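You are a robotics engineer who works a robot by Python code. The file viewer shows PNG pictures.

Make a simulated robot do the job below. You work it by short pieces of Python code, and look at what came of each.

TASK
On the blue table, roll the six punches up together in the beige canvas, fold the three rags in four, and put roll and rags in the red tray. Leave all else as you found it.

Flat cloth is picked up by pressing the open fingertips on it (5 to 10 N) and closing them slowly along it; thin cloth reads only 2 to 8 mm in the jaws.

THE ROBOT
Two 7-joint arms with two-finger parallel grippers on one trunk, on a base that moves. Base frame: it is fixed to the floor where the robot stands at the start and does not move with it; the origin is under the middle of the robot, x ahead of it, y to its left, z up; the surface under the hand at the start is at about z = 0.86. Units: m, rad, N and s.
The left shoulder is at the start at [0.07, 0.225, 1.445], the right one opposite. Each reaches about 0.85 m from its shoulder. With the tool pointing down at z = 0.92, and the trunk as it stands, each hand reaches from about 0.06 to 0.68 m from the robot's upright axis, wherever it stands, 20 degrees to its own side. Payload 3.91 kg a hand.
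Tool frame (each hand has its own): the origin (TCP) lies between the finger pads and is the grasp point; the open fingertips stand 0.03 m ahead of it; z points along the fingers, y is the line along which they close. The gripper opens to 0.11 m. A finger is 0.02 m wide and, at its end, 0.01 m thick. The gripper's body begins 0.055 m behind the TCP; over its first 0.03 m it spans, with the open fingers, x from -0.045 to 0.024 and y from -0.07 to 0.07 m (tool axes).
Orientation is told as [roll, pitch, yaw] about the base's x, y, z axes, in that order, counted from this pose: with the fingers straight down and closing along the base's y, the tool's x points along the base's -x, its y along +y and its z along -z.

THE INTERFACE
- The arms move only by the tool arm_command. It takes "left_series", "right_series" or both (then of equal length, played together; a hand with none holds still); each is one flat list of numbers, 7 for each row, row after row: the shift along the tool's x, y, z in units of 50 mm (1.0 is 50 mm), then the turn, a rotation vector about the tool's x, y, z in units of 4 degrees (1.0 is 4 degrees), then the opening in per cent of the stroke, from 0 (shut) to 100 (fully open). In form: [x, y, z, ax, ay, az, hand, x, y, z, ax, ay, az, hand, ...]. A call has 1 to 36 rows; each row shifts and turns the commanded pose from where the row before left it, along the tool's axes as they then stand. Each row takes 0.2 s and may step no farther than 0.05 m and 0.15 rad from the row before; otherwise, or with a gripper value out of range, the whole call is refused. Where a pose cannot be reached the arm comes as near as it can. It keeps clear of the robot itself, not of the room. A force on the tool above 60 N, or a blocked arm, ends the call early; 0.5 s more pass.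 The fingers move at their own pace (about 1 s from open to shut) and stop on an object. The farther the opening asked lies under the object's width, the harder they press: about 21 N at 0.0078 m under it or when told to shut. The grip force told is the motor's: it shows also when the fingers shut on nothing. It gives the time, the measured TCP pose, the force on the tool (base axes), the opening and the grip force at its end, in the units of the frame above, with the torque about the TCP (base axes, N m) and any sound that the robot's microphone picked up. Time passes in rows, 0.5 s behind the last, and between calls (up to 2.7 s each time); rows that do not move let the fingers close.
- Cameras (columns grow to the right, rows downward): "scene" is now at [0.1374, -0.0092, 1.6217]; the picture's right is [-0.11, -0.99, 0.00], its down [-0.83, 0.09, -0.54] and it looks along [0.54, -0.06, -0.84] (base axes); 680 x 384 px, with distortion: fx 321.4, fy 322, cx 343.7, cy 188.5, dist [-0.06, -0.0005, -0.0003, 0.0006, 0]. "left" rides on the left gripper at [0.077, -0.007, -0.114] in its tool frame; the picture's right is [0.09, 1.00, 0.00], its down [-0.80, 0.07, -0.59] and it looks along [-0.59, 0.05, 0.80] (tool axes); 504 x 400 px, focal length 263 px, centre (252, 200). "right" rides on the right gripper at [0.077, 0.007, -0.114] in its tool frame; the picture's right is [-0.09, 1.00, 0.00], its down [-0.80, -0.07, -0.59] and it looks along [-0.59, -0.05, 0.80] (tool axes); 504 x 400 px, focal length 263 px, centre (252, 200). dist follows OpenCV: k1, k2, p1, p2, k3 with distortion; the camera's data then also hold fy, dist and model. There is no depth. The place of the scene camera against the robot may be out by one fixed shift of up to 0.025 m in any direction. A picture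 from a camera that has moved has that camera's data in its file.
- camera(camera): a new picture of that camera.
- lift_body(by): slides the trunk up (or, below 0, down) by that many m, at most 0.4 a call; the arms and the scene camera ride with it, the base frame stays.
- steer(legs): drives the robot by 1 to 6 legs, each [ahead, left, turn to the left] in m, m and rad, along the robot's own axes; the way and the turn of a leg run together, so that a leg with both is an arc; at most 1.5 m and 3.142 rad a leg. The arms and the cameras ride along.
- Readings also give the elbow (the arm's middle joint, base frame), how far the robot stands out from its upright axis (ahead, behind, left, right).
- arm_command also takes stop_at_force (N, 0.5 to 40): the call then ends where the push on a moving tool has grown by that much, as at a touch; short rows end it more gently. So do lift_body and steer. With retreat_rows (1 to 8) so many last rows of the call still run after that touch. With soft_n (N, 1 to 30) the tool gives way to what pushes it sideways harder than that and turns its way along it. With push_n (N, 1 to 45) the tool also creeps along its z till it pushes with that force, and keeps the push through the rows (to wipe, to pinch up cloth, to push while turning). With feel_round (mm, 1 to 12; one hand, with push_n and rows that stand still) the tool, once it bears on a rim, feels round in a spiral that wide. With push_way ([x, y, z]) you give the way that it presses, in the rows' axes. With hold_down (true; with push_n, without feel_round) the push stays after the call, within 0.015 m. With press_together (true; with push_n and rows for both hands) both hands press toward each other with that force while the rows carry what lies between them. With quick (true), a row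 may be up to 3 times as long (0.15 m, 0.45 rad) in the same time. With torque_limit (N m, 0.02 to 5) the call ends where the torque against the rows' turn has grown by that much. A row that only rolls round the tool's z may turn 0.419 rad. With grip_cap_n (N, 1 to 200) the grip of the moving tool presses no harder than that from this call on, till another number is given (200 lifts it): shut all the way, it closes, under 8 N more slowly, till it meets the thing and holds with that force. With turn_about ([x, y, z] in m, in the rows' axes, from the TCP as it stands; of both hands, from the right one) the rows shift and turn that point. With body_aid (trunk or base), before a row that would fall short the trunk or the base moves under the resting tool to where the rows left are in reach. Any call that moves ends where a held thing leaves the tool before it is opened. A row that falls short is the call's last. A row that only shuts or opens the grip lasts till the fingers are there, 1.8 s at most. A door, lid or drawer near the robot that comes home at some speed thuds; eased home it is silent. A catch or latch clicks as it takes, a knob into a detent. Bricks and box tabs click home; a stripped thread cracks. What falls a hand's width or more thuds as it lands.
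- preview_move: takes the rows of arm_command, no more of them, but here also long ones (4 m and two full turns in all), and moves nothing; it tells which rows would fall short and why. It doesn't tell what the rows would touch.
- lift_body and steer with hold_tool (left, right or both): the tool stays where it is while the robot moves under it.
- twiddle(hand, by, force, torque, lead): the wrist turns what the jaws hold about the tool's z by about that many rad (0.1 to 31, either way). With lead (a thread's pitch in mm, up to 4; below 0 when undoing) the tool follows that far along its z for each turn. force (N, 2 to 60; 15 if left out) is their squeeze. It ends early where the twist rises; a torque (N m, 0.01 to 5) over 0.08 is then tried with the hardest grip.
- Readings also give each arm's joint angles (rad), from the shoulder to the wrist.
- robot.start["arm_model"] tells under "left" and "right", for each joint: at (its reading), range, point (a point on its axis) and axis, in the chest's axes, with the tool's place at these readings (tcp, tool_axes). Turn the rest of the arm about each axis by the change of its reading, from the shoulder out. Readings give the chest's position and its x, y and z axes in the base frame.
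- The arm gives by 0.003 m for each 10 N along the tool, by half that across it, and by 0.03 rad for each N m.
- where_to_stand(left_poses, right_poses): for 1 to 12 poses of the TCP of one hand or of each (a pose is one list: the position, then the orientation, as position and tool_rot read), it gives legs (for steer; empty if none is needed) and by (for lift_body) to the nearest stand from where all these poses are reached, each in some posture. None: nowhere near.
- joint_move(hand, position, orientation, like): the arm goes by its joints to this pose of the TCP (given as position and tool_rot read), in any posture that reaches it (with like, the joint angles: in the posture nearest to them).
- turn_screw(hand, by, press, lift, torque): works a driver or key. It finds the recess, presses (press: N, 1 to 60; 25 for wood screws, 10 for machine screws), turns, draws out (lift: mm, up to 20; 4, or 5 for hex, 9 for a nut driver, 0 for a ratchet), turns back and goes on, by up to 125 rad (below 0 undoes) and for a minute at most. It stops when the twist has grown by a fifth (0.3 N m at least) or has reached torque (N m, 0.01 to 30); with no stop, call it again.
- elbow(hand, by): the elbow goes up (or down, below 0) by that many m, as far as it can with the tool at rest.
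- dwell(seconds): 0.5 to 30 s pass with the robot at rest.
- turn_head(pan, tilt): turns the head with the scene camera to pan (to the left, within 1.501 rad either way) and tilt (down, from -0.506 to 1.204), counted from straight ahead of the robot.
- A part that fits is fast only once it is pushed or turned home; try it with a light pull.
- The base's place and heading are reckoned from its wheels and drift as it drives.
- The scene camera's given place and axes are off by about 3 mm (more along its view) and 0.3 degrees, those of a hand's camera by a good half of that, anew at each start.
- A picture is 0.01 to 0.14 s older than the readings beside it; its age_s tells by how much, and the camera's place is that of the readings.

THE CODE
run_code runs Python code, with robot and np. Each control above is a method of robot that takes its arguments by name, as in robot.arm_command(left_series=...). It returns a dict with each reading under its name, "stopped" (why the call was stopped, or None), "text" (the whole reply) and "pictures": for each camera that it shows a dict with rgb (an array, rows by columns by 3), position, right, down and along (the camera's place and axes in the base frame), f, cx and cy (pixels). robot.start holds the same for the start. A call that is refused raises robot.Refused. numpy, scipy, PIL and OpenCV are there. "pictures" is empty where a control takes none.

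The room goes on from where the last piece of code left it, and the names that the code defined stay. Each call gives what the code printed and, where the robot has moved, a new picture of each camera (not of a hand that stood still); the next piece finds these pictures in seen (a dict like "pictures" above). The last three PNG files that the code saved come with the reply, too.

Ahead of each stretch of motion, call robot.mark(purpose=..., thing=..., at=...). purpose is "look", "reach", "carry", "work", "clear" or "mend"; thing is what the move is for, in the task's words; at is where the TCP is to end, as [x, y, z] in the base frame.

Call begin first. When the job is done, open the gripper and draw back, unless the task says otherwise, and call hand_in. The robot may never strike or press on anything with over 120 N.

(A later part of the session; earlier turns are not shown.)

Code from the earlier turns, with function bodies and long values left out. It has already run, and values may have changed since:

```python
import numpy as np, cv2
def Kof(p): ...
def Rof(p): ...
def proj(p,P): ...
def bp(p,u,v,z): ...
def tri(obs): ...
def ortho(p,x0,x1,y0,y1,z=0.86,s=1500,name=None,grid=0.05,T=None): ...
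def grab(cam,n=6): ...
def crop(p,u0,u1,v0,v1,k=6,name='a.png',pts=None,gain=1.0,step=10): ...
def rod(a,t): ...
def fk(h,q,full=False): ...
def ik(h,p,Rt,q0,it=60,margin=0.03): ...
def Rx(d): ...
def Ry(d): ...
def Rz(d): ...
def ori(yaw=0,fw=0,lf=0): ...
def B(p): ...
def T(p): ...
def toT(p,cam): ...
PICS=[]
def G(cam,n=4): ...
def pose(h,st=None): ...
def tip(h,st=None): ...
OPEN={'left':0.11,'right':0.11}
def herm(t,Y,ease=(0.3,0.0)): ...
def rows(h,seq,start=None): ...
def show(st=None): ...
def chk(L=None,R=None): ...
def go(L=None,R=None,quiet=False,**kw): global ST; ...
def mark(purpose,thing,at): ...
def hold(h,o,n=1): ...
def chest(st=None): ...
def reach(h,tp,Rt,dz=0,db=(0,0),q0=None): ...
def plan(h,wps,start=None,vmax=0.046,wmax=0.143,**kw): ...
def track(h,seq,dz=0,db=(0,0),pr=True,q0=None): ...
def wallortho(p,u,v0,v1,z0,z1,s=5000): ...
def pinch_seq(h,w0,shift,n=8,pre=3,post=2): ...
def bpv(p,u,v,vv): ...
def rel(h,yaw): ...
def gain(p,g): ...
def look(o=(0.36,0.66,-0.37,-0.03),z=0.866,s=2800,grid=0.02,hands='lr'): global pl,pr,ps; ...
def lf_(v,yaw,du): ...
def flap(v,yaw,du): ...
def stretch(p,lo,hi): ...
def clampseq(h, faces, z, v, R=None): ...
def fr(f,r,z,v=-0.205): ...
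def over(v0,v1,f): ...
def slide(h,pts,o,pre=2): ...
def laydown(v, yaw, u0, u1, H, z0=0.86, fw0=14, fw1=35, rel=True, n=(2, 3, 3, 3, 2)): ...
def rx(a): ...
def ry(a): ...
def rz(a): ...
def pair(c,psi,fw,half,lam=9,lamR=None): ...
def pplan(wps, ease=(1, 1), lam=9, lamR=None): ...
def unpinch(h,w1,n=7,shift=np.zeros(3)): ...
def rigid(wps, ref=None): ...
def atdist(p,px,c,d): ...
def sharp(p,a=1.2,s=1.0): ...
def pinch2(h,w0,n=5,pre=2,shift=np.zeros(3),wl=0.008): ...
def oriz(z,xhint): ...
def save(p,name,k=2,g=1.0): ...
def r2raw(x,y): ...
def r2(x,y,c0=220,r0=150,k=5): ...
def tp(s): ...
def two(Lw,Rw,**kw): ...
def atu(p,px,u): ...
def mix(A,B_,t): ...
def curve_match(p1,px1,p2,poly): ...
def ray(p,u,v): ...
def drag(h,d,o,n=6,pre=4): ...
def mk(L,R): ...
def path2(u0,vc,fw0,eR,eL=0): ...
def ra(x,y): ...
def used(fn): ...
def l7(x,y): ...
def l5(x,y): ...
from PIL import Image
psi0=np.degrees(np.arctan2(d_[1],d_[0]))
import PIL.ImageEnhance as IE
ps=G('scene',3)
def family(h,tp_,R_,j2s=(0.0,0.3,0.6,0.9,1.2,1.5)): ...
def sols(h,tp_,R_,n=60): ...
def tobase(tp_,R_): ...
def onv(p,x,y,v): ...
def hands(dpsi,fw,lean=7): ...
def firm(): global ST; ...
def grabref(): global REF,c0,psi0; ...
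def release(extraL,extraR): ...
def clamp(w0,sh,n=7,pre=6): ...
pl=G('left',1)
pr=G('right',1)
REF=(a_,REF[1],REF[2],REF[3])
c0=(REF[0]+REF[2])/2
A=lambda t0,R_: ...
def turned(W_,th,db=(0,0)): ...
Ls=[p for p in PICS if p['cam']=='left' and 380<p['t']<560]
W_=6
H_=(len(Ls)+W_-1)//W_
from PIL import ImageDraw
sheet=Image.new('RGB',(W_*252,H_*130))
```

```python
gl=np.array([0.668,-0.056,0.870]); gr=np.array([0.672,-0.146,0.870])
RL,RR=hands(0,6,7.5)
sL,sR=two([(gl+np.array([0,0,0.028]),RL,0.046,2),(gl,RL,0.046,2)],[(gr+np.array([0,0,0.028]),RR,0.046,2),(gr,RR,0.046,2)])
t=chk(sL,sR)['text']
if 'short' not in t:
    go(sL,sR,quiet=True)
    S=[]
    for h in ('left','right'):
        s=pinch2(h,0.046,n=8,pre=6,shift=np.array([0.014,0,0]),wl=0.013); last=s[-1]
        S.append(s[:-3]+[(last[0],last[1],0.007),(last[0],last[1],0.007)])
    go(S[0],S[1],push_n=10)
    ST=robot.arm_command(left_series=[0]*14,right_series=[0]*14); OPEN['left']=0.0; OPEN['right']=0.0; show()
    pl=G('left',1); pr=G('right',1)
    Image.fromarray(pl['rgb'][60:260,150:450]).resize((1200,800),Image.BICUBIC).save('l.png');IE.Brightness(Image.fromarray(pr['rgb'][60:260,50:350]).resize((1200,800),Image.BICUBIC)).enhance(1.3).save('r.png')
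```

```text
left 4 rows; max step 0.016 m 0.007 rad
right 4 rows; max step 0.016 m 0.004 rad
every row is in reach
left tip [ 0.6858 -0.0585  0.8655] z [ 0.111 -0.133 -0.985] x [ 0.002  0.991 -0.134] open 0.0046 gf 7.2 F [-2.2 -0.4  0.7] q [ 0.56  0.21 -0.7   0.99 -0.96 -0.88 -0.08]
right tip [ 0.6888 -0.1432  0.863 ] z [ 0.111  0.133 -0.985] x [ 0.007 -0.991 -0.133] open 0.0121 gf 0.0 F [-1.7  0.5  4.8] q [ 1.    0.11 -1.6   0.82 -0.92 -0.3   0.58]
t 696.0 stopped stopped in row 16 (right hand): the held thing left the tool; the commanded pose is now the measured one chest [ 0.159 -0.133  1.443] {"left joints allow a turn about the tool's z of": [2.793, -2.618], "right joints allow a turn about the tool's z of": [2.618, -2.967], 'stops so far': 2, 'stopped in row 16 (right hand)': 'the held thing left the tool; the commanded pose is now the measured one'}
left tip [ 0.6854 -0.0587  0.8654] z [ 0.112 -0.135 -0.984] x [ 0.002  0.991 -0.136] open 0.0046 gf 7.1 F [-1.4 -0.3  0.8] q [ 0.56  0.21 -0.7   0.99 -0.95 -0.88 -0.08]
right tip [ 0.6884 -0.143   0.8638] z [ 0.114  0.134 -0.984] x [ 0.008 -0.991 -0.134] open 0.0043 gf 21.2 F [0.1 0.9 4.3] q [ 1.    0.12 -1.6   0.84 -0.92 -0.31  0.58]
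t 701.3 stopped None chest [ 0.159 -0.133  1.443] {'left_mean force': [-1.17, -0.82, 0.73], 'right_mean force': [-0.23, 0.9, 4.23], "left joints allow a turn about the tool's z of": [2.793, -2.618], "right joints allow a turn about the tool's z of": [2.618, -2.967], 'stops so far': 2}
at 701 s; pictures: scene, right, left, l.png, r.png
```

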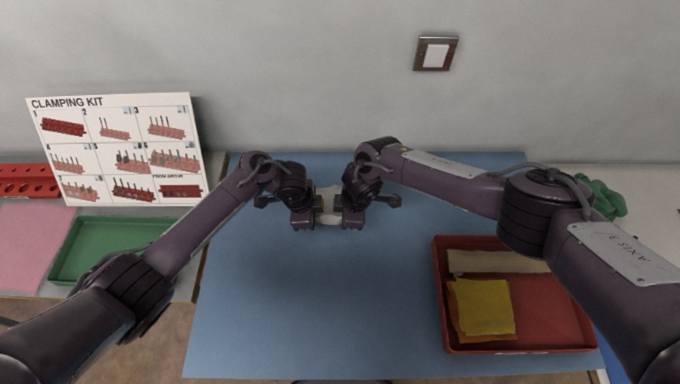

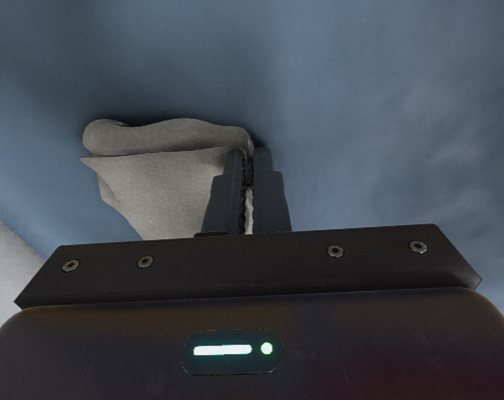

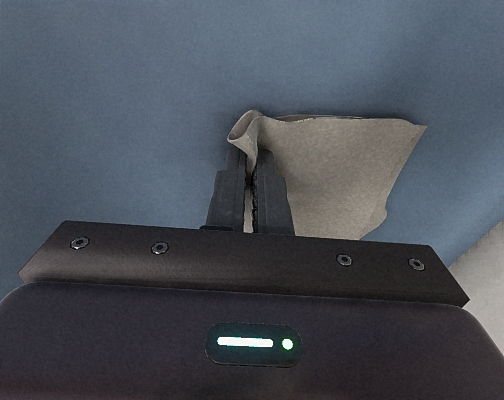

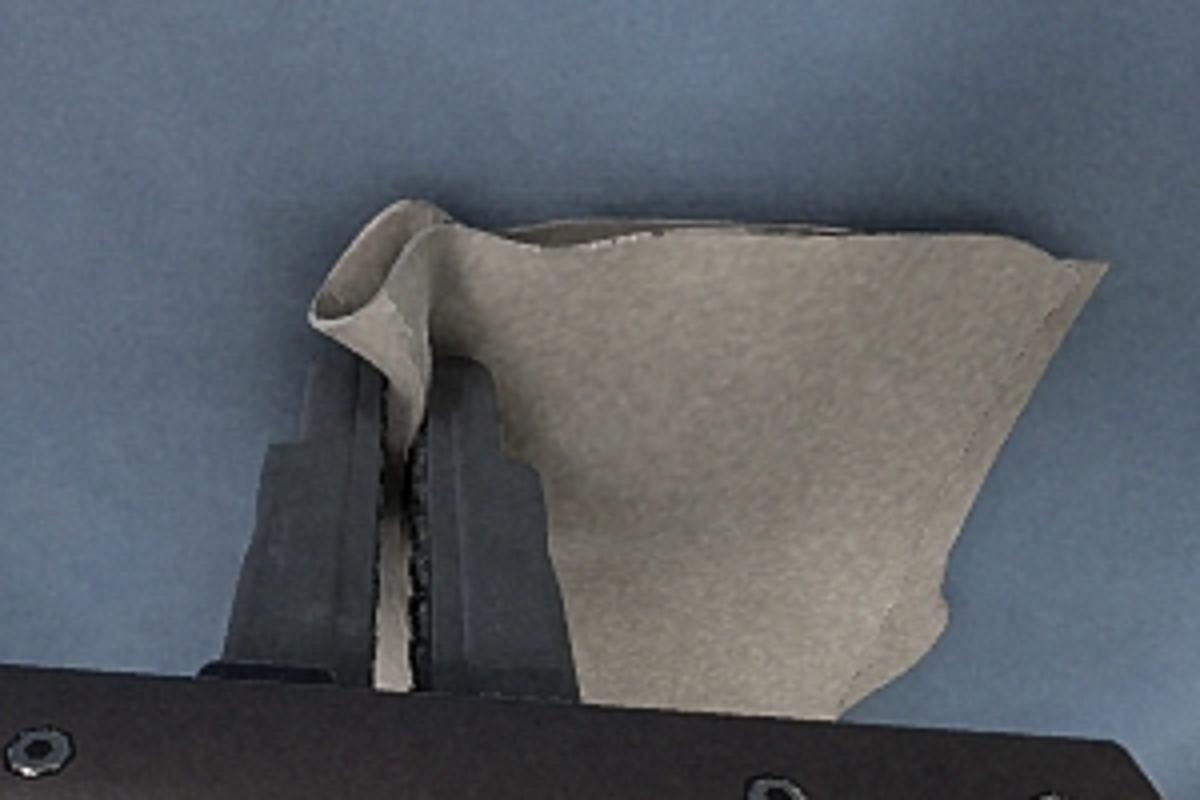

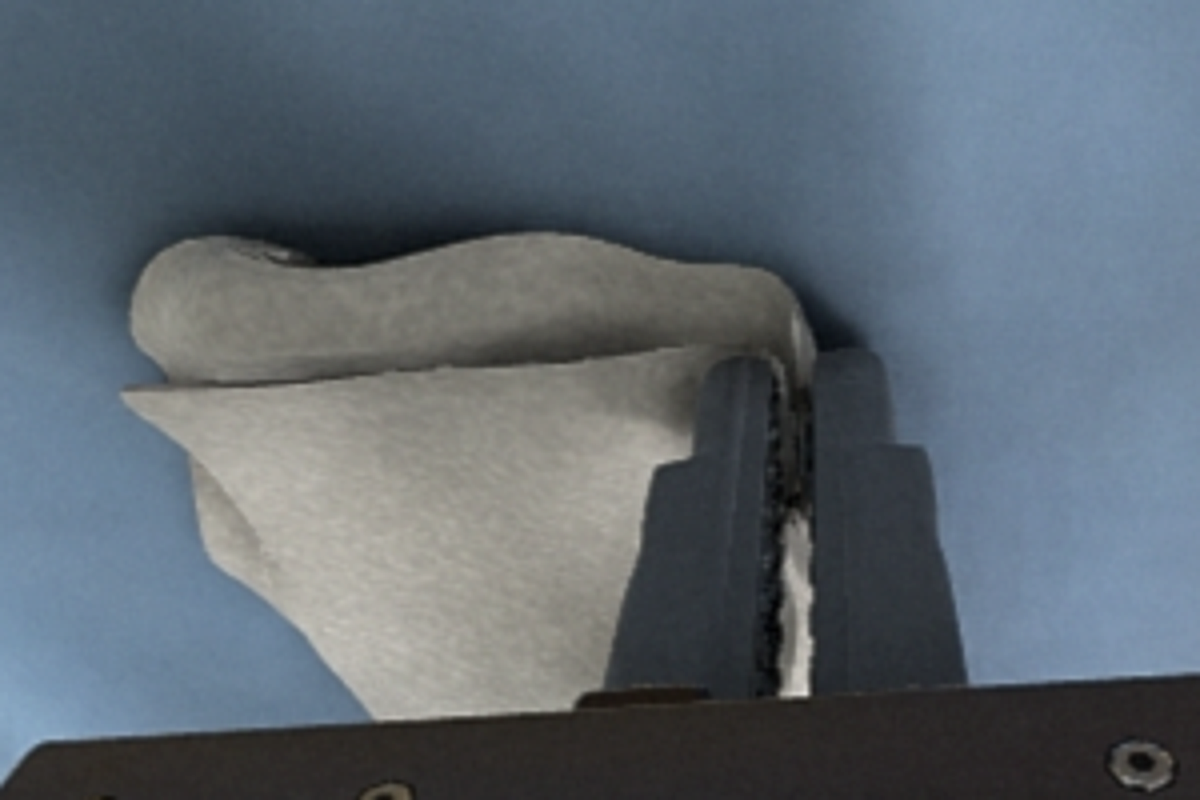

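```python
ST=robot.arm_command(left_series=[0,0,0,0,0,0,3.0]+[0]*14,right_series=[0]*21); show()
pl=G('left',1)
Image.fromarray(pl['rgb'][90:220,180:330]).resize((1050,910),Image.BICUBIC).save('l.png')
```

```text
left tip [ 0.6854 -0.0587  0.8654] z [ 0.112 -0.135 -0.984] x [ 0.002  0.991 -0.136] open 0.0046 gf 6.5 F [-1.4 -0.3  0.9] q [ 0.56  0.21 -0.7   0.99 -0.95 -0.88 -0.08]
right tip [ 0.6884 -0.143   0.8638] z [ 0.114  0.134 -0.984] x [ 0.008 -0.991 -0.134] open 0.0043 gf 21.3 F [0.1 1.  4.2] q [ 1.    0.12 -1.6   0.84 -0.92 -0.31  0.58]
t 706.9 stopped None chest [ 0.159 -0.133  1.443] {'left_mean force': [-1.15, -0.8, 0.87], 'right_mean force': [-0.17, 1.0, 4.28], "left joints allow a turn about the tool's z of": [2.793, -2.618], "right joints allow a turn about the tool's z of": [2.618, -2.967], 'stops so far': 2}
at 707 s; pictures: scene, l.png
```

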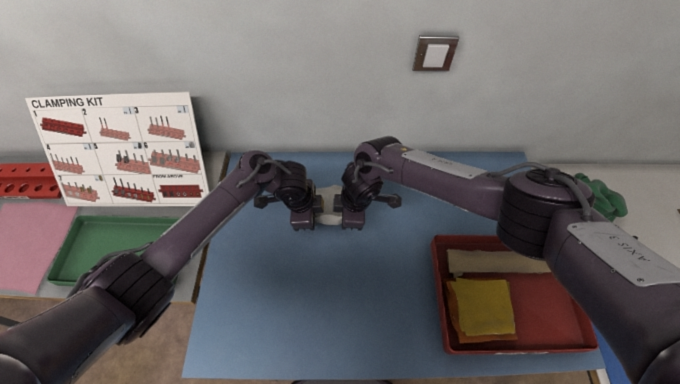

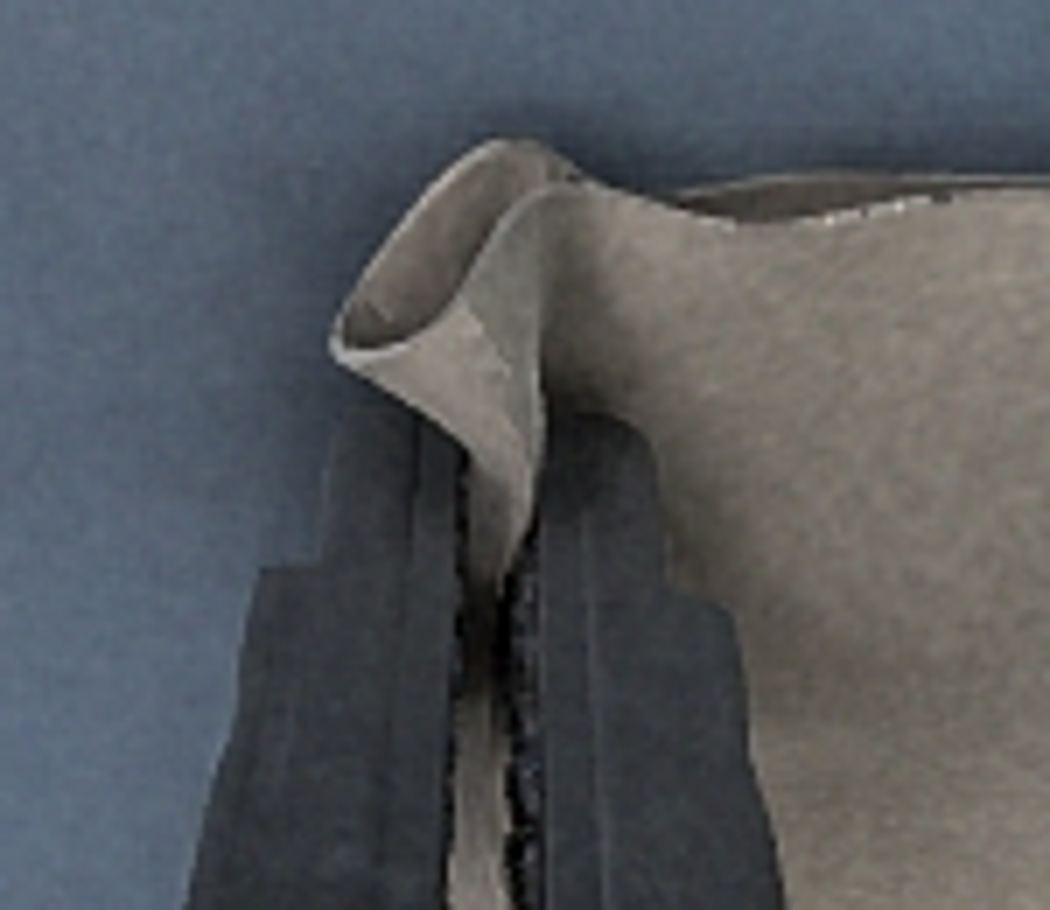

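```python
grabref()
BA=np.array([0.148,-0.135,0.0]); TH=-15.5; DB=(-0.028,-0.212)
DP=90-psi0-1.0; VT=-0.598
Wl=[(c0+np.array([0.004,-0.002,0.035]),0,2,0,0.0,3,0,0),(np.array([0.70,-0.14,0.98]),5,12,0,0.0,4,0,0),(np.array([0.664,-0.255,1.042]),DP-TH,19,0,0.0,6,0,0)]
P=[(0.578,1.005,19,3),(0.545,0.979,19,2),(0.505,0.957,19,2),(0.469,0.931,19,2),(0.441,0.904,19,2),(0.423,0.883,19,2)]
W2=[(np.array([u,VT,z]),DP,f,0,0.0,n,0,0) for u,z,f,n in P]
La,Ra=rigid(Wl,REF); Lb,Rb=rigid(W2,REF)
sL,sR=two(La+turned(Lb,TH,DB),Ra+turned(Rb,TH,DB))
t=chk(sL,sR)['text']
for h,s in (('left',sL),('right',sR)): print(np.round(np.array(track(h,s,pr=False))[[2,6,12,15,19,-1]],2))
```

```text
[ 0.6869 -0.1008  0.8646] 92.0 0.0843
left 26 rows; max step 0.031 m 0.059 rad
right 26 rows; max step 0.030 m 0.059 rad
every row is in reach
[[ 0.55  0.23 -0.66  1.1  -1.04 -0.94 -0.01  0.  ]
 [ 0.51  0.22 -0.66  1.42 -1.06 -1.15  0.2   0.01]
 [ 0.52 -0.   -0.84  1.51 -0.94 -1.5   0.41  0.12]
 [ 0.56  0.07 -0.99  1.47 -0.84 -1.38  0.46  0.01]
 [ 0.55  0.11 -1.27  1.51 -0.68 -1.36  0.57  0.01]
 [ 0.59  0.06 -1.64  1.4  -0.44 -1.29  0.7   0.  ]]
[[ 1.04  0.19 -1.57  0.99 -0.96 -0.36  0.64  0.26]
 [ 1.13  0.47 -1.55  1.42 -0.95 -0.47  0.65  0.01]
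 [ 1.17  0.96 -1.54  1.85 -0.85 -0.4   0.43  0.16]
 [ 1.1   0.95 -1.58  1.81 -0.74 -0.43  0.37  0.  ]
 [ 0.96  1.08 -1.68  1.93 -0.5  -0.5   0.23  0.01]
 [ 0.77  1.12 -1.83  1.89 -0.1  -0.51 -0.    0.23]]
at 707 s; pictures: scene
```

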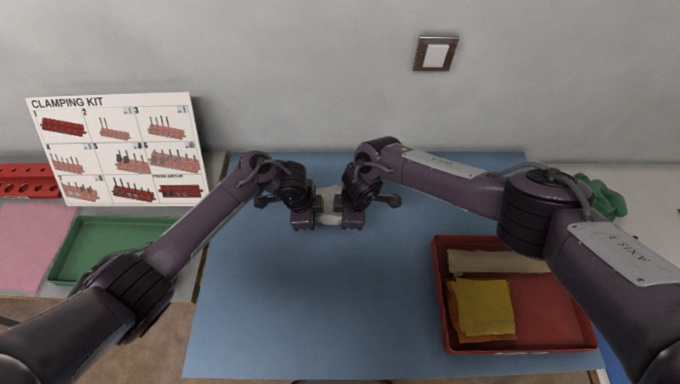

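```python
Wl=[(c0+np.array([0.004,-0.002,0.035]),0,3,0,0.0,3,0,0),(np.array([0.70,-0.14,0.985]),5,15,0,0.0,4,0,0),(np.array([0.685,-0.19,1.025]),9,20,0,0.0,3,0,0)]
sL,sR=two(*rigid(Wl,REF))
t=chk(sL,sR)['text']
if 'short' not in t:
    mark('carry','white rag',(0.425,VT,0.91))
    go(sL,sR)
    look(o=(0.32,0.85,-0.72,0.05),z=0.87,s=1400,hands='lr')
```

```text
left 10 rows; max step 0.026 m 0.067 rad
right 10 rows; max step 0.026 m 0.067 rad
every row is in reach
left tip [ 0.6754 -0.1494  1.0245] z [ 0.451 -0.051 -0.891] x [-0.109  0.988 -0.112] open 0.0043 gf 6.8 F [-0.3 -1.5 -1.5] q [ 0.48  0.18 -0.78  1.6  -0.92 -1.36  0.28]
right tip [ 0.6921 -0.2325  1.0234] z [ 0.409  0.208 -0.888] x [ 0.203 -0.97  -0.134] open 0.0042 gf 21.0 F [ 1.  -1.3  0.4] q [ 1.15  0.74 -1.55  1.74 -0.86 -0.53  0.57]
t 710.0 stopped None chest [ 0.159 -0.135  1.443] {"left joints allow a turn about the tool's z of": [2.793, -2.618], "right joints allow a turn about the tool's z of": [2.618, -2.967], 'stops so far': 2}
at 711 s; pictures: scene, right, left, o.png, l.png, r.png
```

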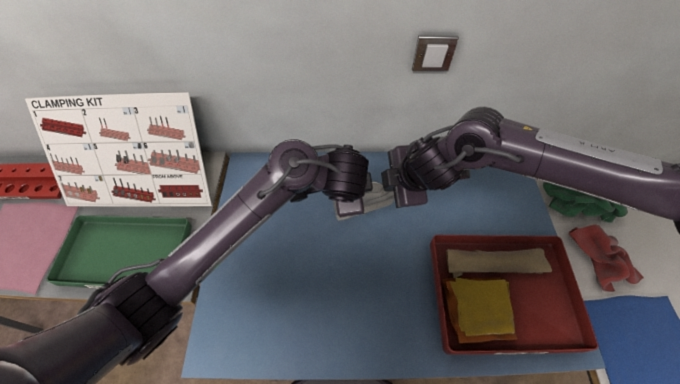

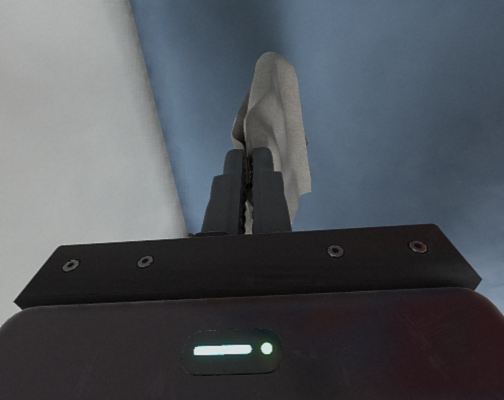

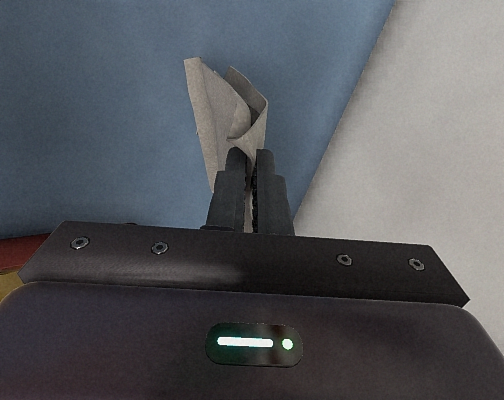

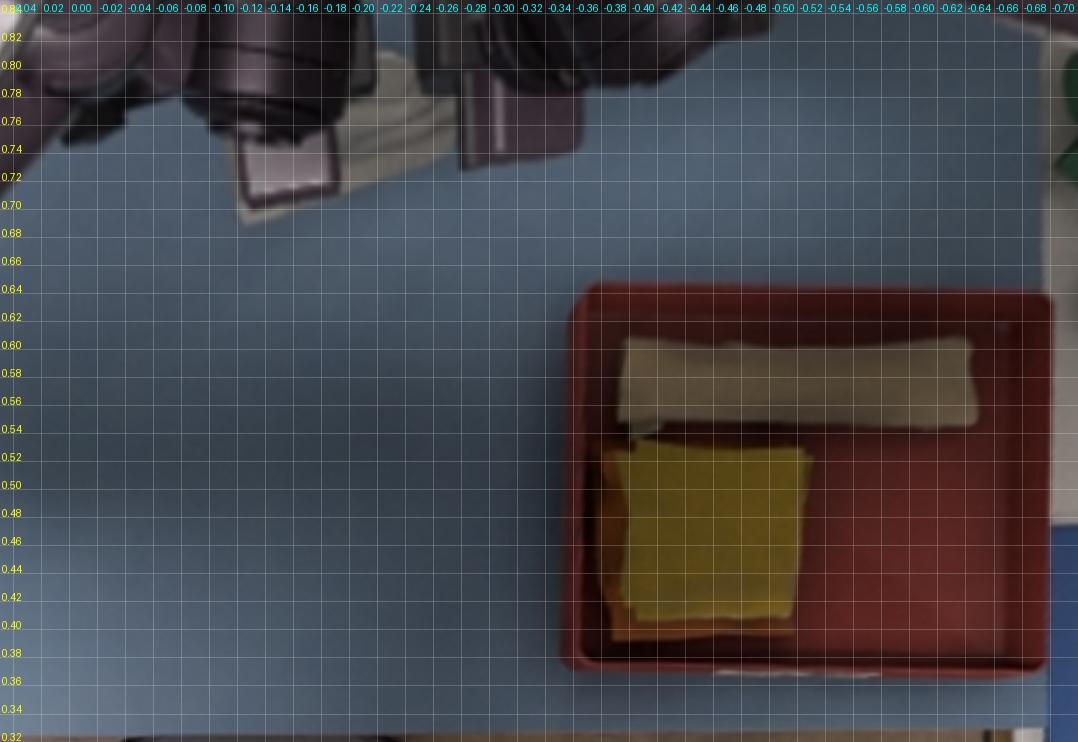

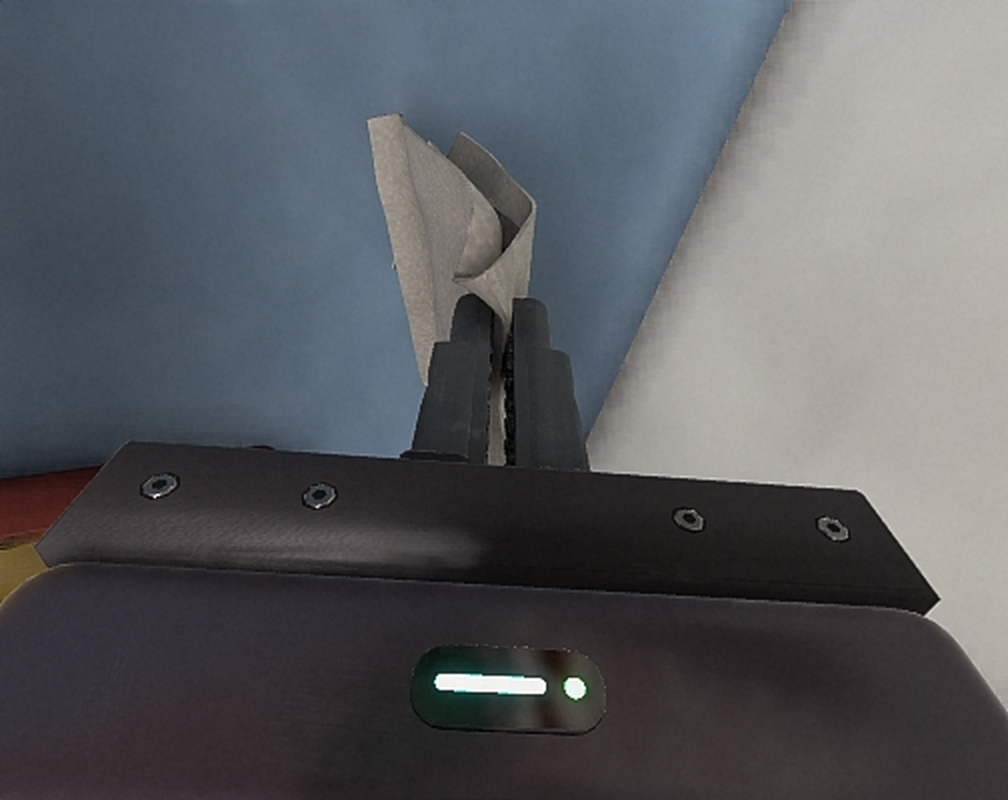

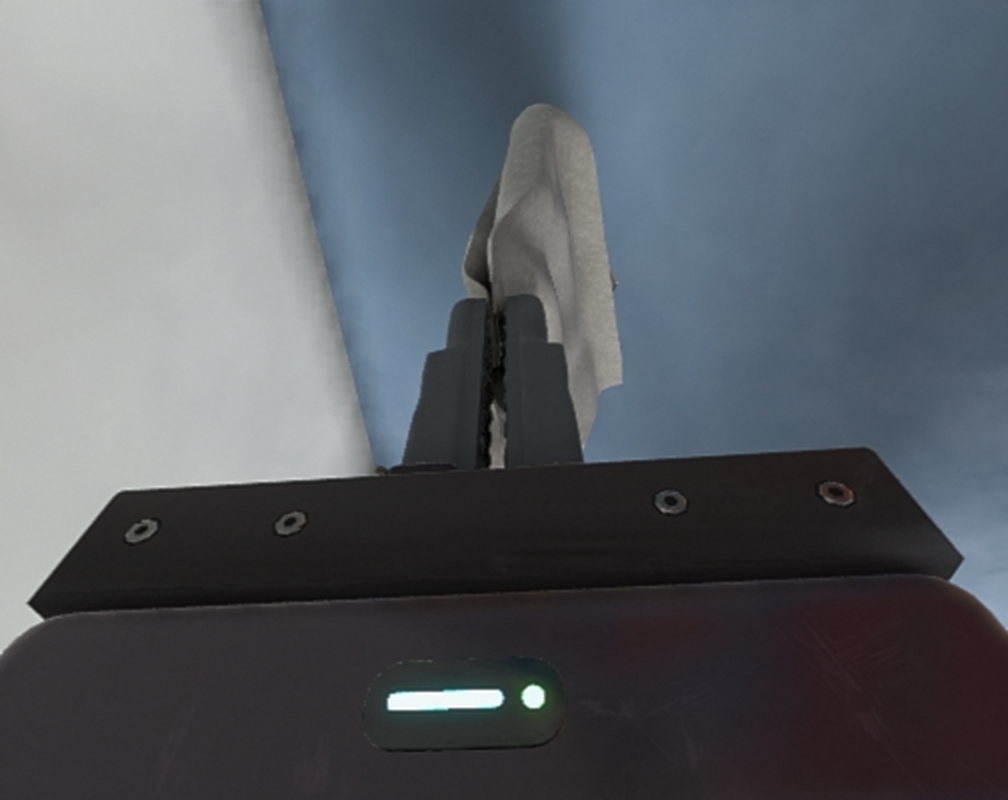

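```python
print('front-left',tri([(pl,183.5,60),(pr,311,192)]))
print('peep',tri([(pl,196.5,133),(pr,308.5,142)]))
print('front-right',tri([(pl,213,192),(pr,272,52)]))
for x,y in [(231,66),(200,57),(215,71)]: print([np.round(bp(pl,x,y,z),3) for z in (0.90,0.915,0.93)])
im=Image.fromarray(pl['rgb'][45:205,165:285]).resize((840,1120),Image.BICUBIC); IE.Contrast(im).enhance(1.5).save('l.png')
im=Image.fromarray(pr['rgb'][40:230,215:330]).resize((690,1140),Image.BICUBIC); IE.Contrast(im).enhance(1.5).save('r.png')
Image.fromarray(ps['rgb'][160:240,320:440]).resize((1200,800),Image.BICUBIC).save('o.png')
```

```text
front-left (array([ 0.6604, -0.1242,  0.9211]), [array([1.7, 0. ]), array([1.2, 0. ])])
peep (array([ 0.6773, -0.1867,  0.9207]), [array([ 1.2, -0. ]), array([ 1.2, -0. ])])
front-right (array([ 0.7132, -0.2621,  0.9252]), [array([8.3, 0.6]), array([12.6, -0.3])])
[array([ 0.709, -0.129,  0.9  ]), array([ 0.702, -0.126,  0.915]), array([ 0.695, -0.122,  0.93 ])]
[array([ 0.679, -0.126,  0.9  ]), array([ 0.674, -0.122,  0.915]), array([ 0.669, -0.118,  0.93 ])]
[array([ 0.694, -0.135,  0.9  ]), array([ 0.688, -0.131,  0.915]), array([ 0.682, -0.127,  0.93 ])]
at 711 s; pictures: l.png, r.png, o.png
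```

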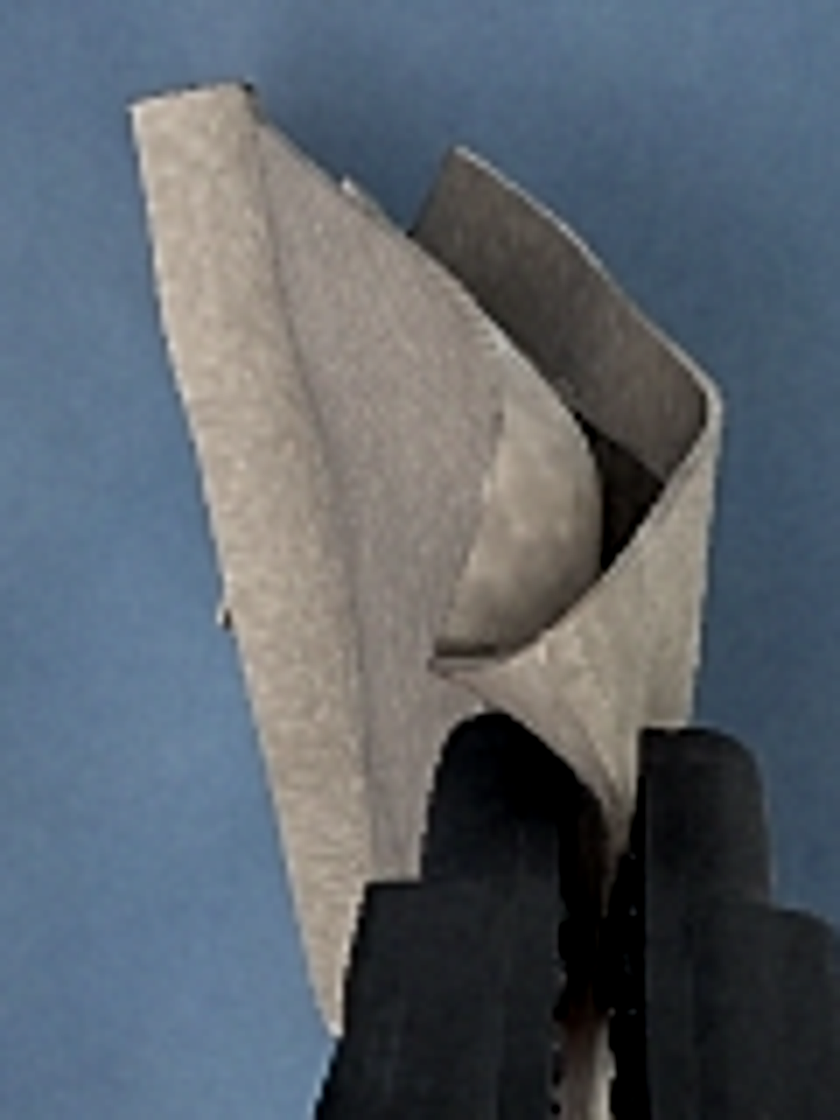

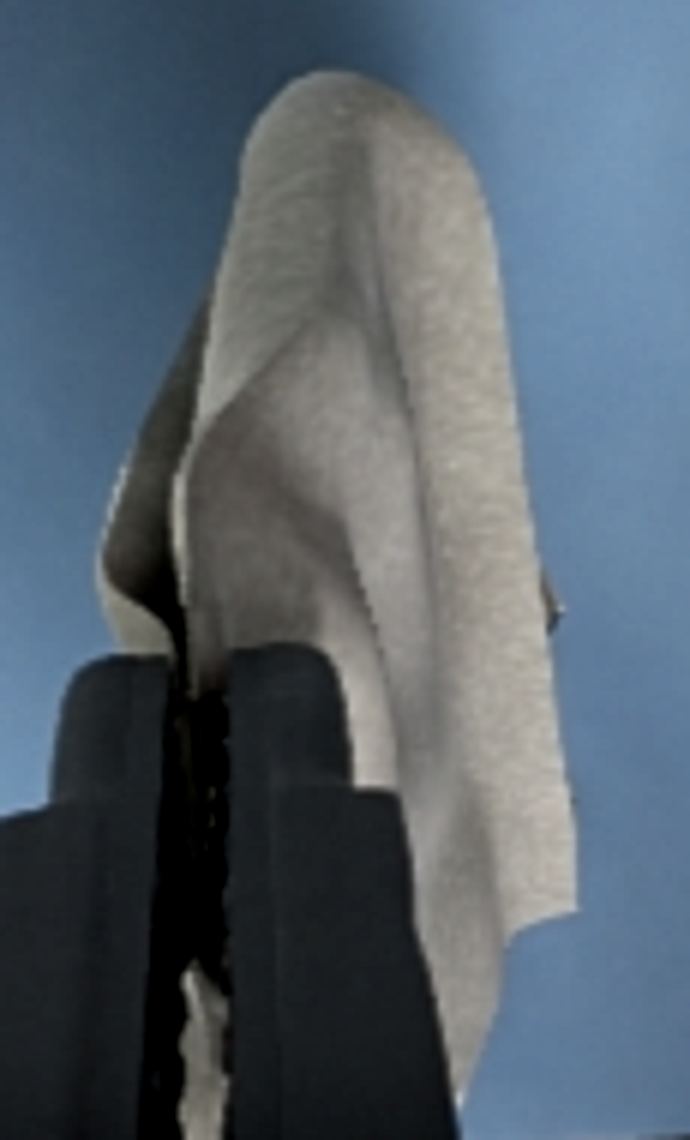

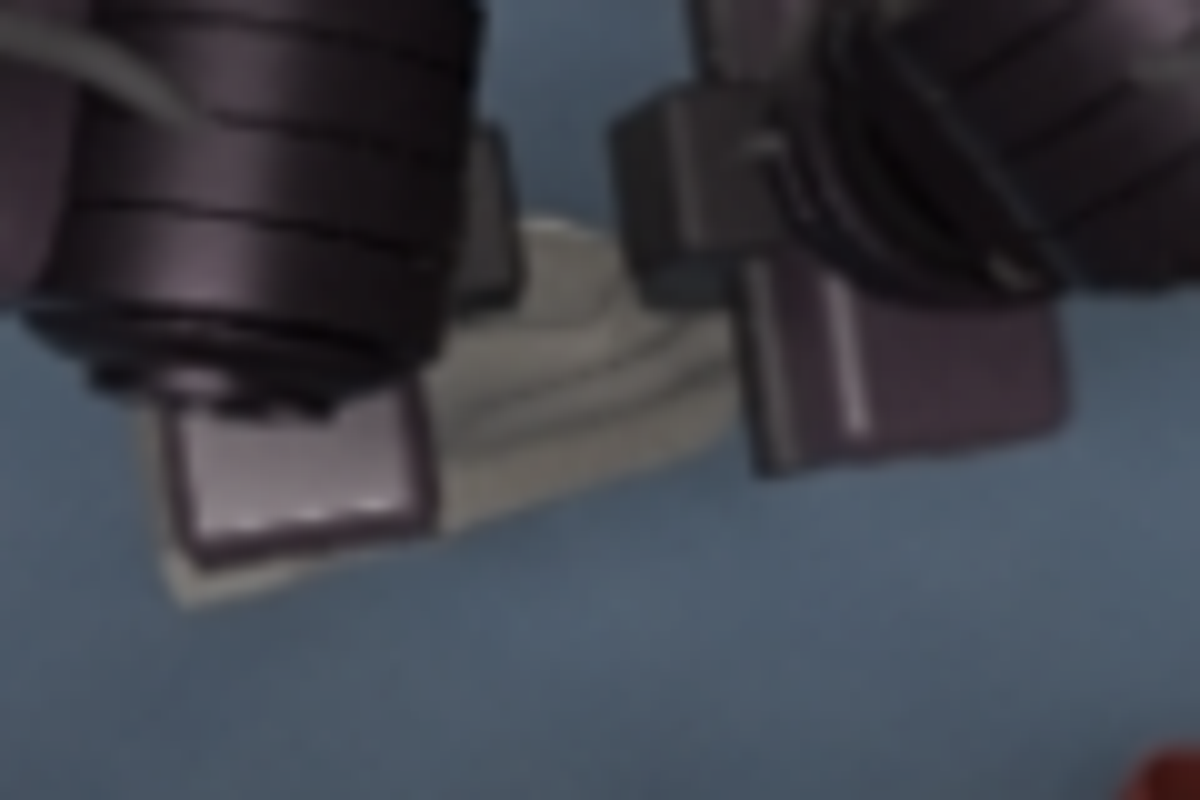

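```python
CAMT={'left':(np.array([0.077,-0.007,-0.114]),np.array([[0.09,1.0,0.0],[-0.80,0.07,-0.59],[-0.59,0.05,0.80]])),'right':(np.array([0.077,0.007,-0.114]),np.array([[-0.09,1.0,0.0],[-0.80,-0.07,-0.59],[-0.59,-0.05,0.80]]))}
def toolof(p):
    off,Ax=CAMT[p['cam']]
    U,_,Vt=np.linalg.svd(Ax); Ax=U@Vt
    Cw=np.array([p['right'],p['down'],p['along']])
    R_=Cw.T@Ax
    return np.array(p['position'])-R_@off+0.03*R_[:,2],R_
last=None
for p in PICS:
    if p['cam'] in ('left','right') and 428<p['t']<584:
        k=(p['cam'],round(p['t']))
        tp_,R_=toolof(p)
        print(p['cam'][0],round(p['t']),np.round(tp_,3),'z',np.round(R_[:,2],2),'x',np.round(R_[:,0],2))
```

```text
l 430 [0.698 0.125 0.917] z [ 0.81 -0.25 -0.53] x [ 0.51 -0.16  0.85]
r 430 [ 0.581 -0.31   1.061] z [ 0.1   0.98 -0.2 ] x [-0.03 -0.2  -0.98]
l 432 [0.745 0.111 0.875] z [ 0.81 -0.25 -0.54] x [ 0.51 -0.16  0.84]
l 434 [0.749 0.112 0.875] z [ 0.81 -0.25 -0.53] x [ 0.51 -0.16  0.85]
l 439 [ 0.64  -0.04   1.307] z [ 0.42 -0.08 -0.9 ] x [ 0.    1.   -0.09]
r 439 [ 0.581 -0.311  1.061] z [ 0.1   0.98 -0.2 ] x [-0.03 -0.2  -0.98]
l 439 [ 0.64  -0.04   1.307] z [ 0.42 -0.08 -0.9 ] x [ 0.    1.   -0.09]
r 439 [ 0.581 -0.311  1.061] z [ 0.1   0.98 -0.2 ] x [-0.03 -0.2  -0.98]
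r 446 [ 0.628 -0.079  1.069] z [-0.14  0.93 -0.33] x [ 0.05 -0.32 -0.94]
r 448 [ 0.638 -0.079  1.044] z [-0.14  0.93 -0.33] x [ 0.06 -0.33 -0.94]
r 451 [ 0.639 -0.073  1.044] z [-0.14  0.93 -0.33] x [ 0.05 -0.33 -0.94]
l 456 [ 0.63  -0.045  1.182] z [ 0.2  -0.74 -0.64] x [ 0.3  -0.58  0.76]
r 456 [ 0.63  -0.305  1.165] z [ 0.31  0.01 -0.95] x [-0.   -1.   -0.01]
l 460 [ 0.462 -0.047  0.997] z [ 0.21 -0.74 -0.64] x [ 0.29 -0.58  0.76]
r 460 [ 0.462 -0.305  0.986] z [ 0.21  0.   -0.98] x [-0. -1. -0.]
l 467 [ 0.594 -0.05   0.875] z [-0.25 -0.37 -0.89] x [-0.82  0.57 -0.  ]
r 467 [ 0.601 -0.302  0.873] z [-0.22 -0.   -0.98] x [ 0. -1.  0.]
l 474 [ 0.62  -0.03   0.976] z [-0.   -0.14 -0.99] x [ 0.97  0.25 -0.04]
l 479 [ 0.498 -0.089  0.864] z [ 0.  0. -1.] x [1. 0. 0.]
r 479 [ 0.517 -0.256  0.865] z [-0.  0. -1.] x [-1. -0.  0.]
l 481 [ 0.585 -0.13   0.913] z [-0.11 -0.03 -0.99] x [ 0.99 -0.01 -0.11]
l 490 [ 0.585 -0.174  0.865] z [-0.12 -0.02 -0.99] x [ 0.99  0.11 -0.12]
r 490 [ 0.501 -0.18   0.864] z [ 0.16  0.02 -0.99] x [-0.98 -0.1  -0.16]
l 498 [ 0.803 -0.056  0.994] z [ 0.45 -0.12 -0.88] x [ 0.02  0.99 -0.12]
r 498 [ 0.804 -0.139  0.992] z [ 0.43  0.21 -0.88] x [ 0.12 -0.98 -0.18]
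l 498 [ 0.803 -0.056  0.994] z [ 0.45 -0.12 -0.88] x [ 0.02  0.99 -0.12]
r 498 [ 0.804 -0.139  0.992] z [ 0.43  0.21 -0.88] x [ 0.12 -0.98 -0.18]
l 502 [ 0.677 -0.059  0.878] z [ 0.58 -0.12 -0.81] x [ 0.05  0.99 -0.12]
r 502 [ 0.676 -0.144  0.878] z [ 0.56  0.16 -0.82] x [ 0.11 -0.99 -0.12]
l 508 [ 0.592 -0.101  1.05 ] z [ 0.1  -0.97 -0.2 ] x [-0.03  0.2  -0.98]
r 508 [ 0.719 -0.521  0.976] z [ 0.47  0.   -0.88] x [-0.88  0.01 -0.47]
r 508 [ 0.719 -0.521  0.976] z [ 0.47  0.   -0.88] x [-0.88  0.01 -0.47]
r 512 [ 0.724 -0.492  0.87 ] z [-0. -0. -1.] x [ 0.04  1.   -0.  ]
r 515 [ 0.726 -0.495  0.862] z [ 0. -0. -1.] x [ 0.03  1.   -0.  ]
l 526 [ 0.592 -0.101  1.051] z [ 0.1  -0.97 -0.2 ] x [-0.02  0.2  -0.98]
r 526 [ 0.63  -0.359  1.276] z [ 0.25  0.81 -0.53] x [0.16 0.5  0.85]
l 526 [ 0.592 -0.101  1.051] z [ 0.1  -0.97 -0.2 ] x [-0.02  0.2  -0.98]
l 533 [ 0.592 -0.101  1.051] z [ 0.1  -0.97 -0.2 ] x [-0.02  0.2  -0.98]
l 542 [ 0.624 -0.239  1.075] z [ 0.83 -0.52 -0.2 ] x [-0.17  0.11 -0.98]
l 542 [ 0.624 -0.239  1.075] z [ 0.83 -0.52 -0.2 ] x [-0.17  0.11 -0.98]
l 547 [ 0.732 -0.286  1.054] z [ 0.83 -0.52 -0.2 ] x [-0.17  0.11 -0.98]
l 550 [ 0.732 -0.287  1.057] z [ 0.83 -0.52 -0.2 ] x [-0.17  0.11 -0.98]
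l 555 [ 0.626 -0.076  1.147] z [ 0.31  0.   -0.95] x [0. 1. 0.]
r 555 [ 0.625 -0.29   1.141] z [ 0.74  0.12 -0.66] x [ 0.52 -0.72  0.45]
l 560 [ 0.469 -0.073  0.973] z [ 0.21 -0.   -0.98] x [ 0.  1. -0.]
r 560 [ 0.468 -0.291  0.974] z [ 0.38  0.05 -0.93] x [ 0.66 -0.72  0.23]
r 560 [ 0.468 -0.291  0.974] z [ 0.38  0.05 -0.93] x [ 0.66 -0.72  0.23]
l 562 [ 0.456 -0.071  0.985] z [ 0.21 -0.   -0.98] x [ 0.  1. -0.]
r 562 [ 0.446 -0.293  0.996] z [ 0.38  0.05 -0.93] x [ 0.66 -0.72  0.23]
l 565 [ 0.565 -0.056  0.873] z [-0.24  0.   -0.97] x [-0.07  1.    0.02]
r 565 [ 0.582 -0.272  0.87 ] z [-0.  0. -1.] x [ 0.75 -0.66 -0.  ]
l 571 [ 0.61  -0.05   0.976] z [-0.   -0.14 -0.99] x [ 0.98  0.17 -0.03]
l 583 [ 0.598 -0.174  0.865] z [-0.11 -0.02 -0.99] x [ 0.98  0.14 -0.11]
r 583 [ 0.501 -0.184  0.864] z [ 0.13  0.02 -0.99] x [-0.98 -0.13 -0.13]
l 583 [ 0.598 -0.174  0.865] z [-0.11 -0.02 -0.99] x [ 0.98  0.14 -0.11]
r 583 [ 0.501 -0.184  0.864] z [ 0.13  0.02 -0.99] x [-0.98 -0.13 -0.13]
at 711 s; pictures: none, as the robot has not moved
```

```python
Sc=[p for p in PICS if p['cam']=='scene' and 428<p['t']<584]
print([round(p['t']) for p in Sc])
seen_t=set(); S2_=[]
for p in Sc:
    if round(p['t']) not in seen_t: seen_t.add(round(p['t'])); S2_.append(p)
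W_=4; H_=(len(S2_)+W_-1)//W_
sheet=Image.new('RGB',(W_*400,H_*300))
for i,p in enumerate(S2_):
    im=Image.fromarray(p['rgb'][60:360,120:520]); ImageDraw.Draw(im).text((2,2),str(round(p['t'])),fill=(255,0,0)); sheet.paste(im,((i%W_)*400,(i//W_)*300))
sheet.save('a.png')
```

```text
[430, 439, 439, 446, 448, 451, 456, 456, 460, 467, 474, 479, 481, 490, 498, 498, 502, 505, 508, 508, 526, 526, 526, 526, 533, 542, 542, 547, 555, 555, 560, 565, 571, 583, 583]
at 711 s; pictures: none, as the robot has not moved
```

```python
def sheet_of(ts,cam,name,box,W_=3,k=1.0):
    ims=[]
    for t_ in ts:
        c=[p for p in PICS if p['cam']==cam and round(p['t'])==t_]
        if c:
            im=Image.fromarray(c[-1]['rgb']).crop(box); im=im.resize((int(im.width*k),int(im.height*k)),Image.BICUBIC); ImageDraw.Draw(im).text((2,2),str(t_),fill=(255,0,0)); ims.append(im)
    w,h_=ims[0].size; H_=(len(ims)+W_-1)//W_
    sh_=Image.new('RGB',(W_*w,H_*h_))
    for i,im in enumerate(ims): sh_.paste(im,((i%W_)*w,(i//W_)*h_))
    sh_.save(name)
sheet_of([439,446,456,460,467,474],'scene','s1.png',(150,80,480,360),3,1.3)
sheet_of([439,446,448,451,456,460],'right','s2.png',(0,0,504,300),3,0.9)
sheet_of([555,560,565,571],'scene','s3.png',(150,80,480,360),2,1.5)
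```

```text
at 711 s; pictures: s1.png, s2.png, s3.png
```

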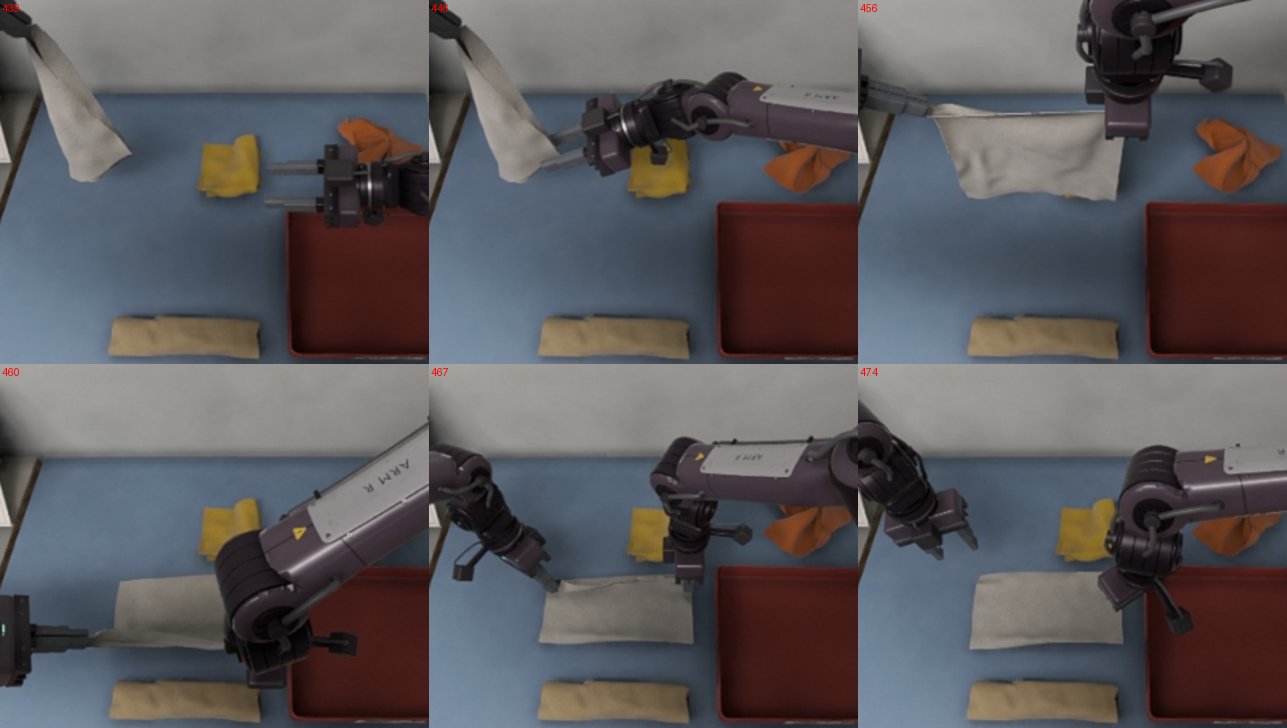

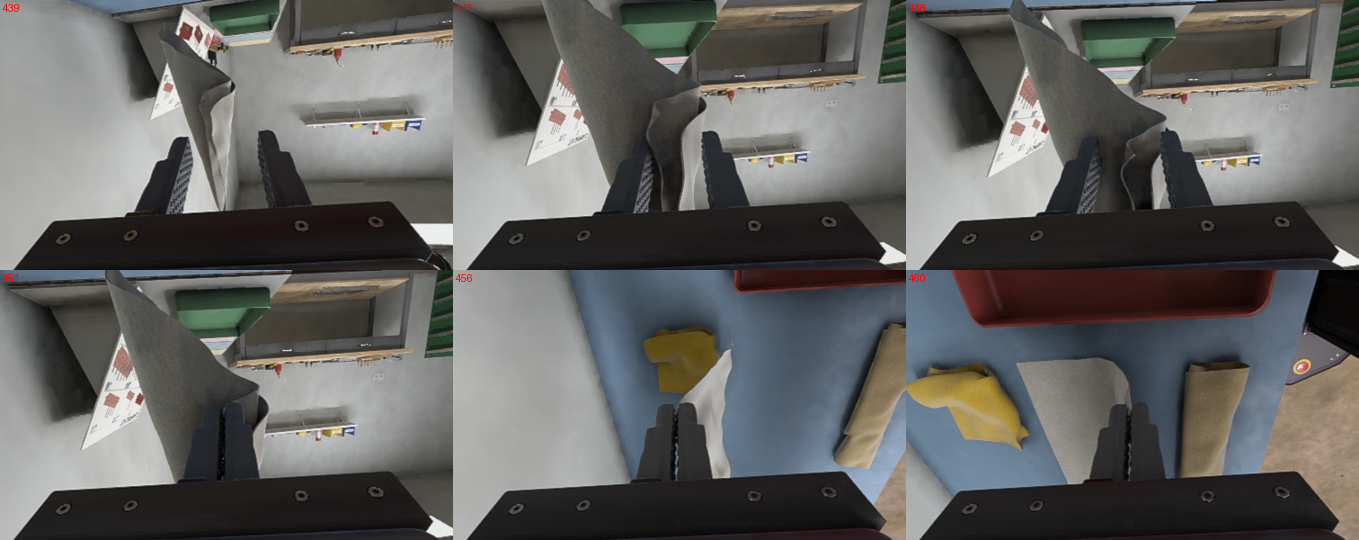

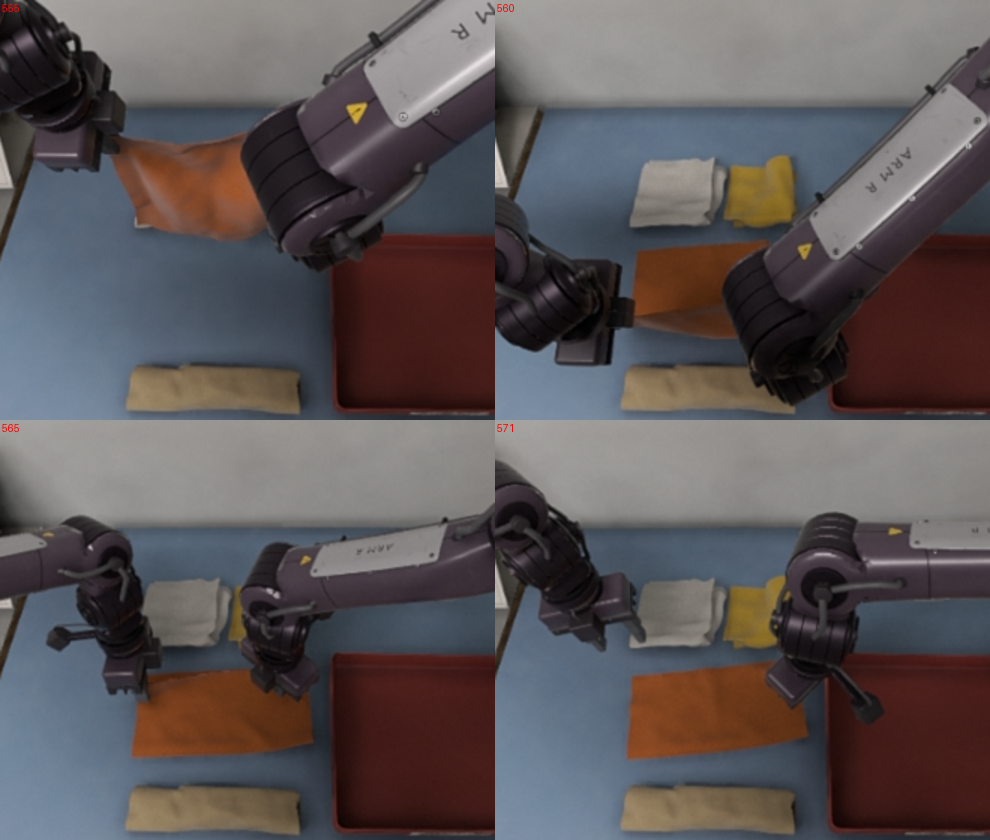

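```python
VM=-0.10; D0=90-psi0
Wf=[(np.array([0.60,-0.13,1.005]),2,16,0,0.0,4,0,0),(np.array([0.555,VM,0.975]),D0,10,0,0.0,3,0,0),(np.array([0.575,VM,0.955]),D0,6,0,0.0,2,0,0),(np.array([0.61,VM,0.932]),D0,2,0,0.0,2,0,0),(np.array([0.642,VM,0.905]),D0,-2,0,0.0,2,0,0),(np.array([0.665,VM,0.88]),D0,-6,0,0.0,2,0,0)]
sL,sR=two(*rigid(Wf,REF))
t=chk(sL,sR)['text']
for h,s in (('left',sL),('right',sR)): print(np.round(np.array(track(h,s,pr=False))[[3,6,8,10,-1]],2))
print(T(ST['left_elbow']) if False else ST['left_elbow'],ST['right_elbow'])
```

```text
left 15 rows; max step 0.029 m 0.044 rad
right 15 rows; max step 0.031 m 0.044 rad
every row is in reach
[[ 0.2   0.32 -0.58  1.88 -1.15 -1.3   0.27  0.02]
 [ 0.08  0.37 -0.48  1.9  -1.29 -1.22  0.26  0.01]
 [ 0.16  0.3  -0.46  1.74 -1.34 -1.19  0.24  0.02]
 [ 0.29  0.25 -0.47  1.5  -1.31 -1.14  0.16  0.02]
 [ 0.55  0.14 -0.52  0.95 -1.14 -1.01 -0.1   0.03]]
[[ 1.06  0.59 -1.57  1.86 -1.03 -0.77  0.95  0.02]
 [ 0.99  0.46 -1.57  1.81 -1.13 -0.8   1.14  0.29]
 [ 0.99  0.43 -1.56  1.67 -1.1  -0.69  1.05  0.01]
 [ 1.    0.36 -1.55  1.44 -1.07 -0.55  0.93  0.02]
 [ 1.02  0.11 -1.56  0.84 -1.05 -0.27  0.66  0.08]]
[0.304, 0.252, 1.186] [0.598, -0.364, 1.348]
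at 711 s; pictures: scene
```

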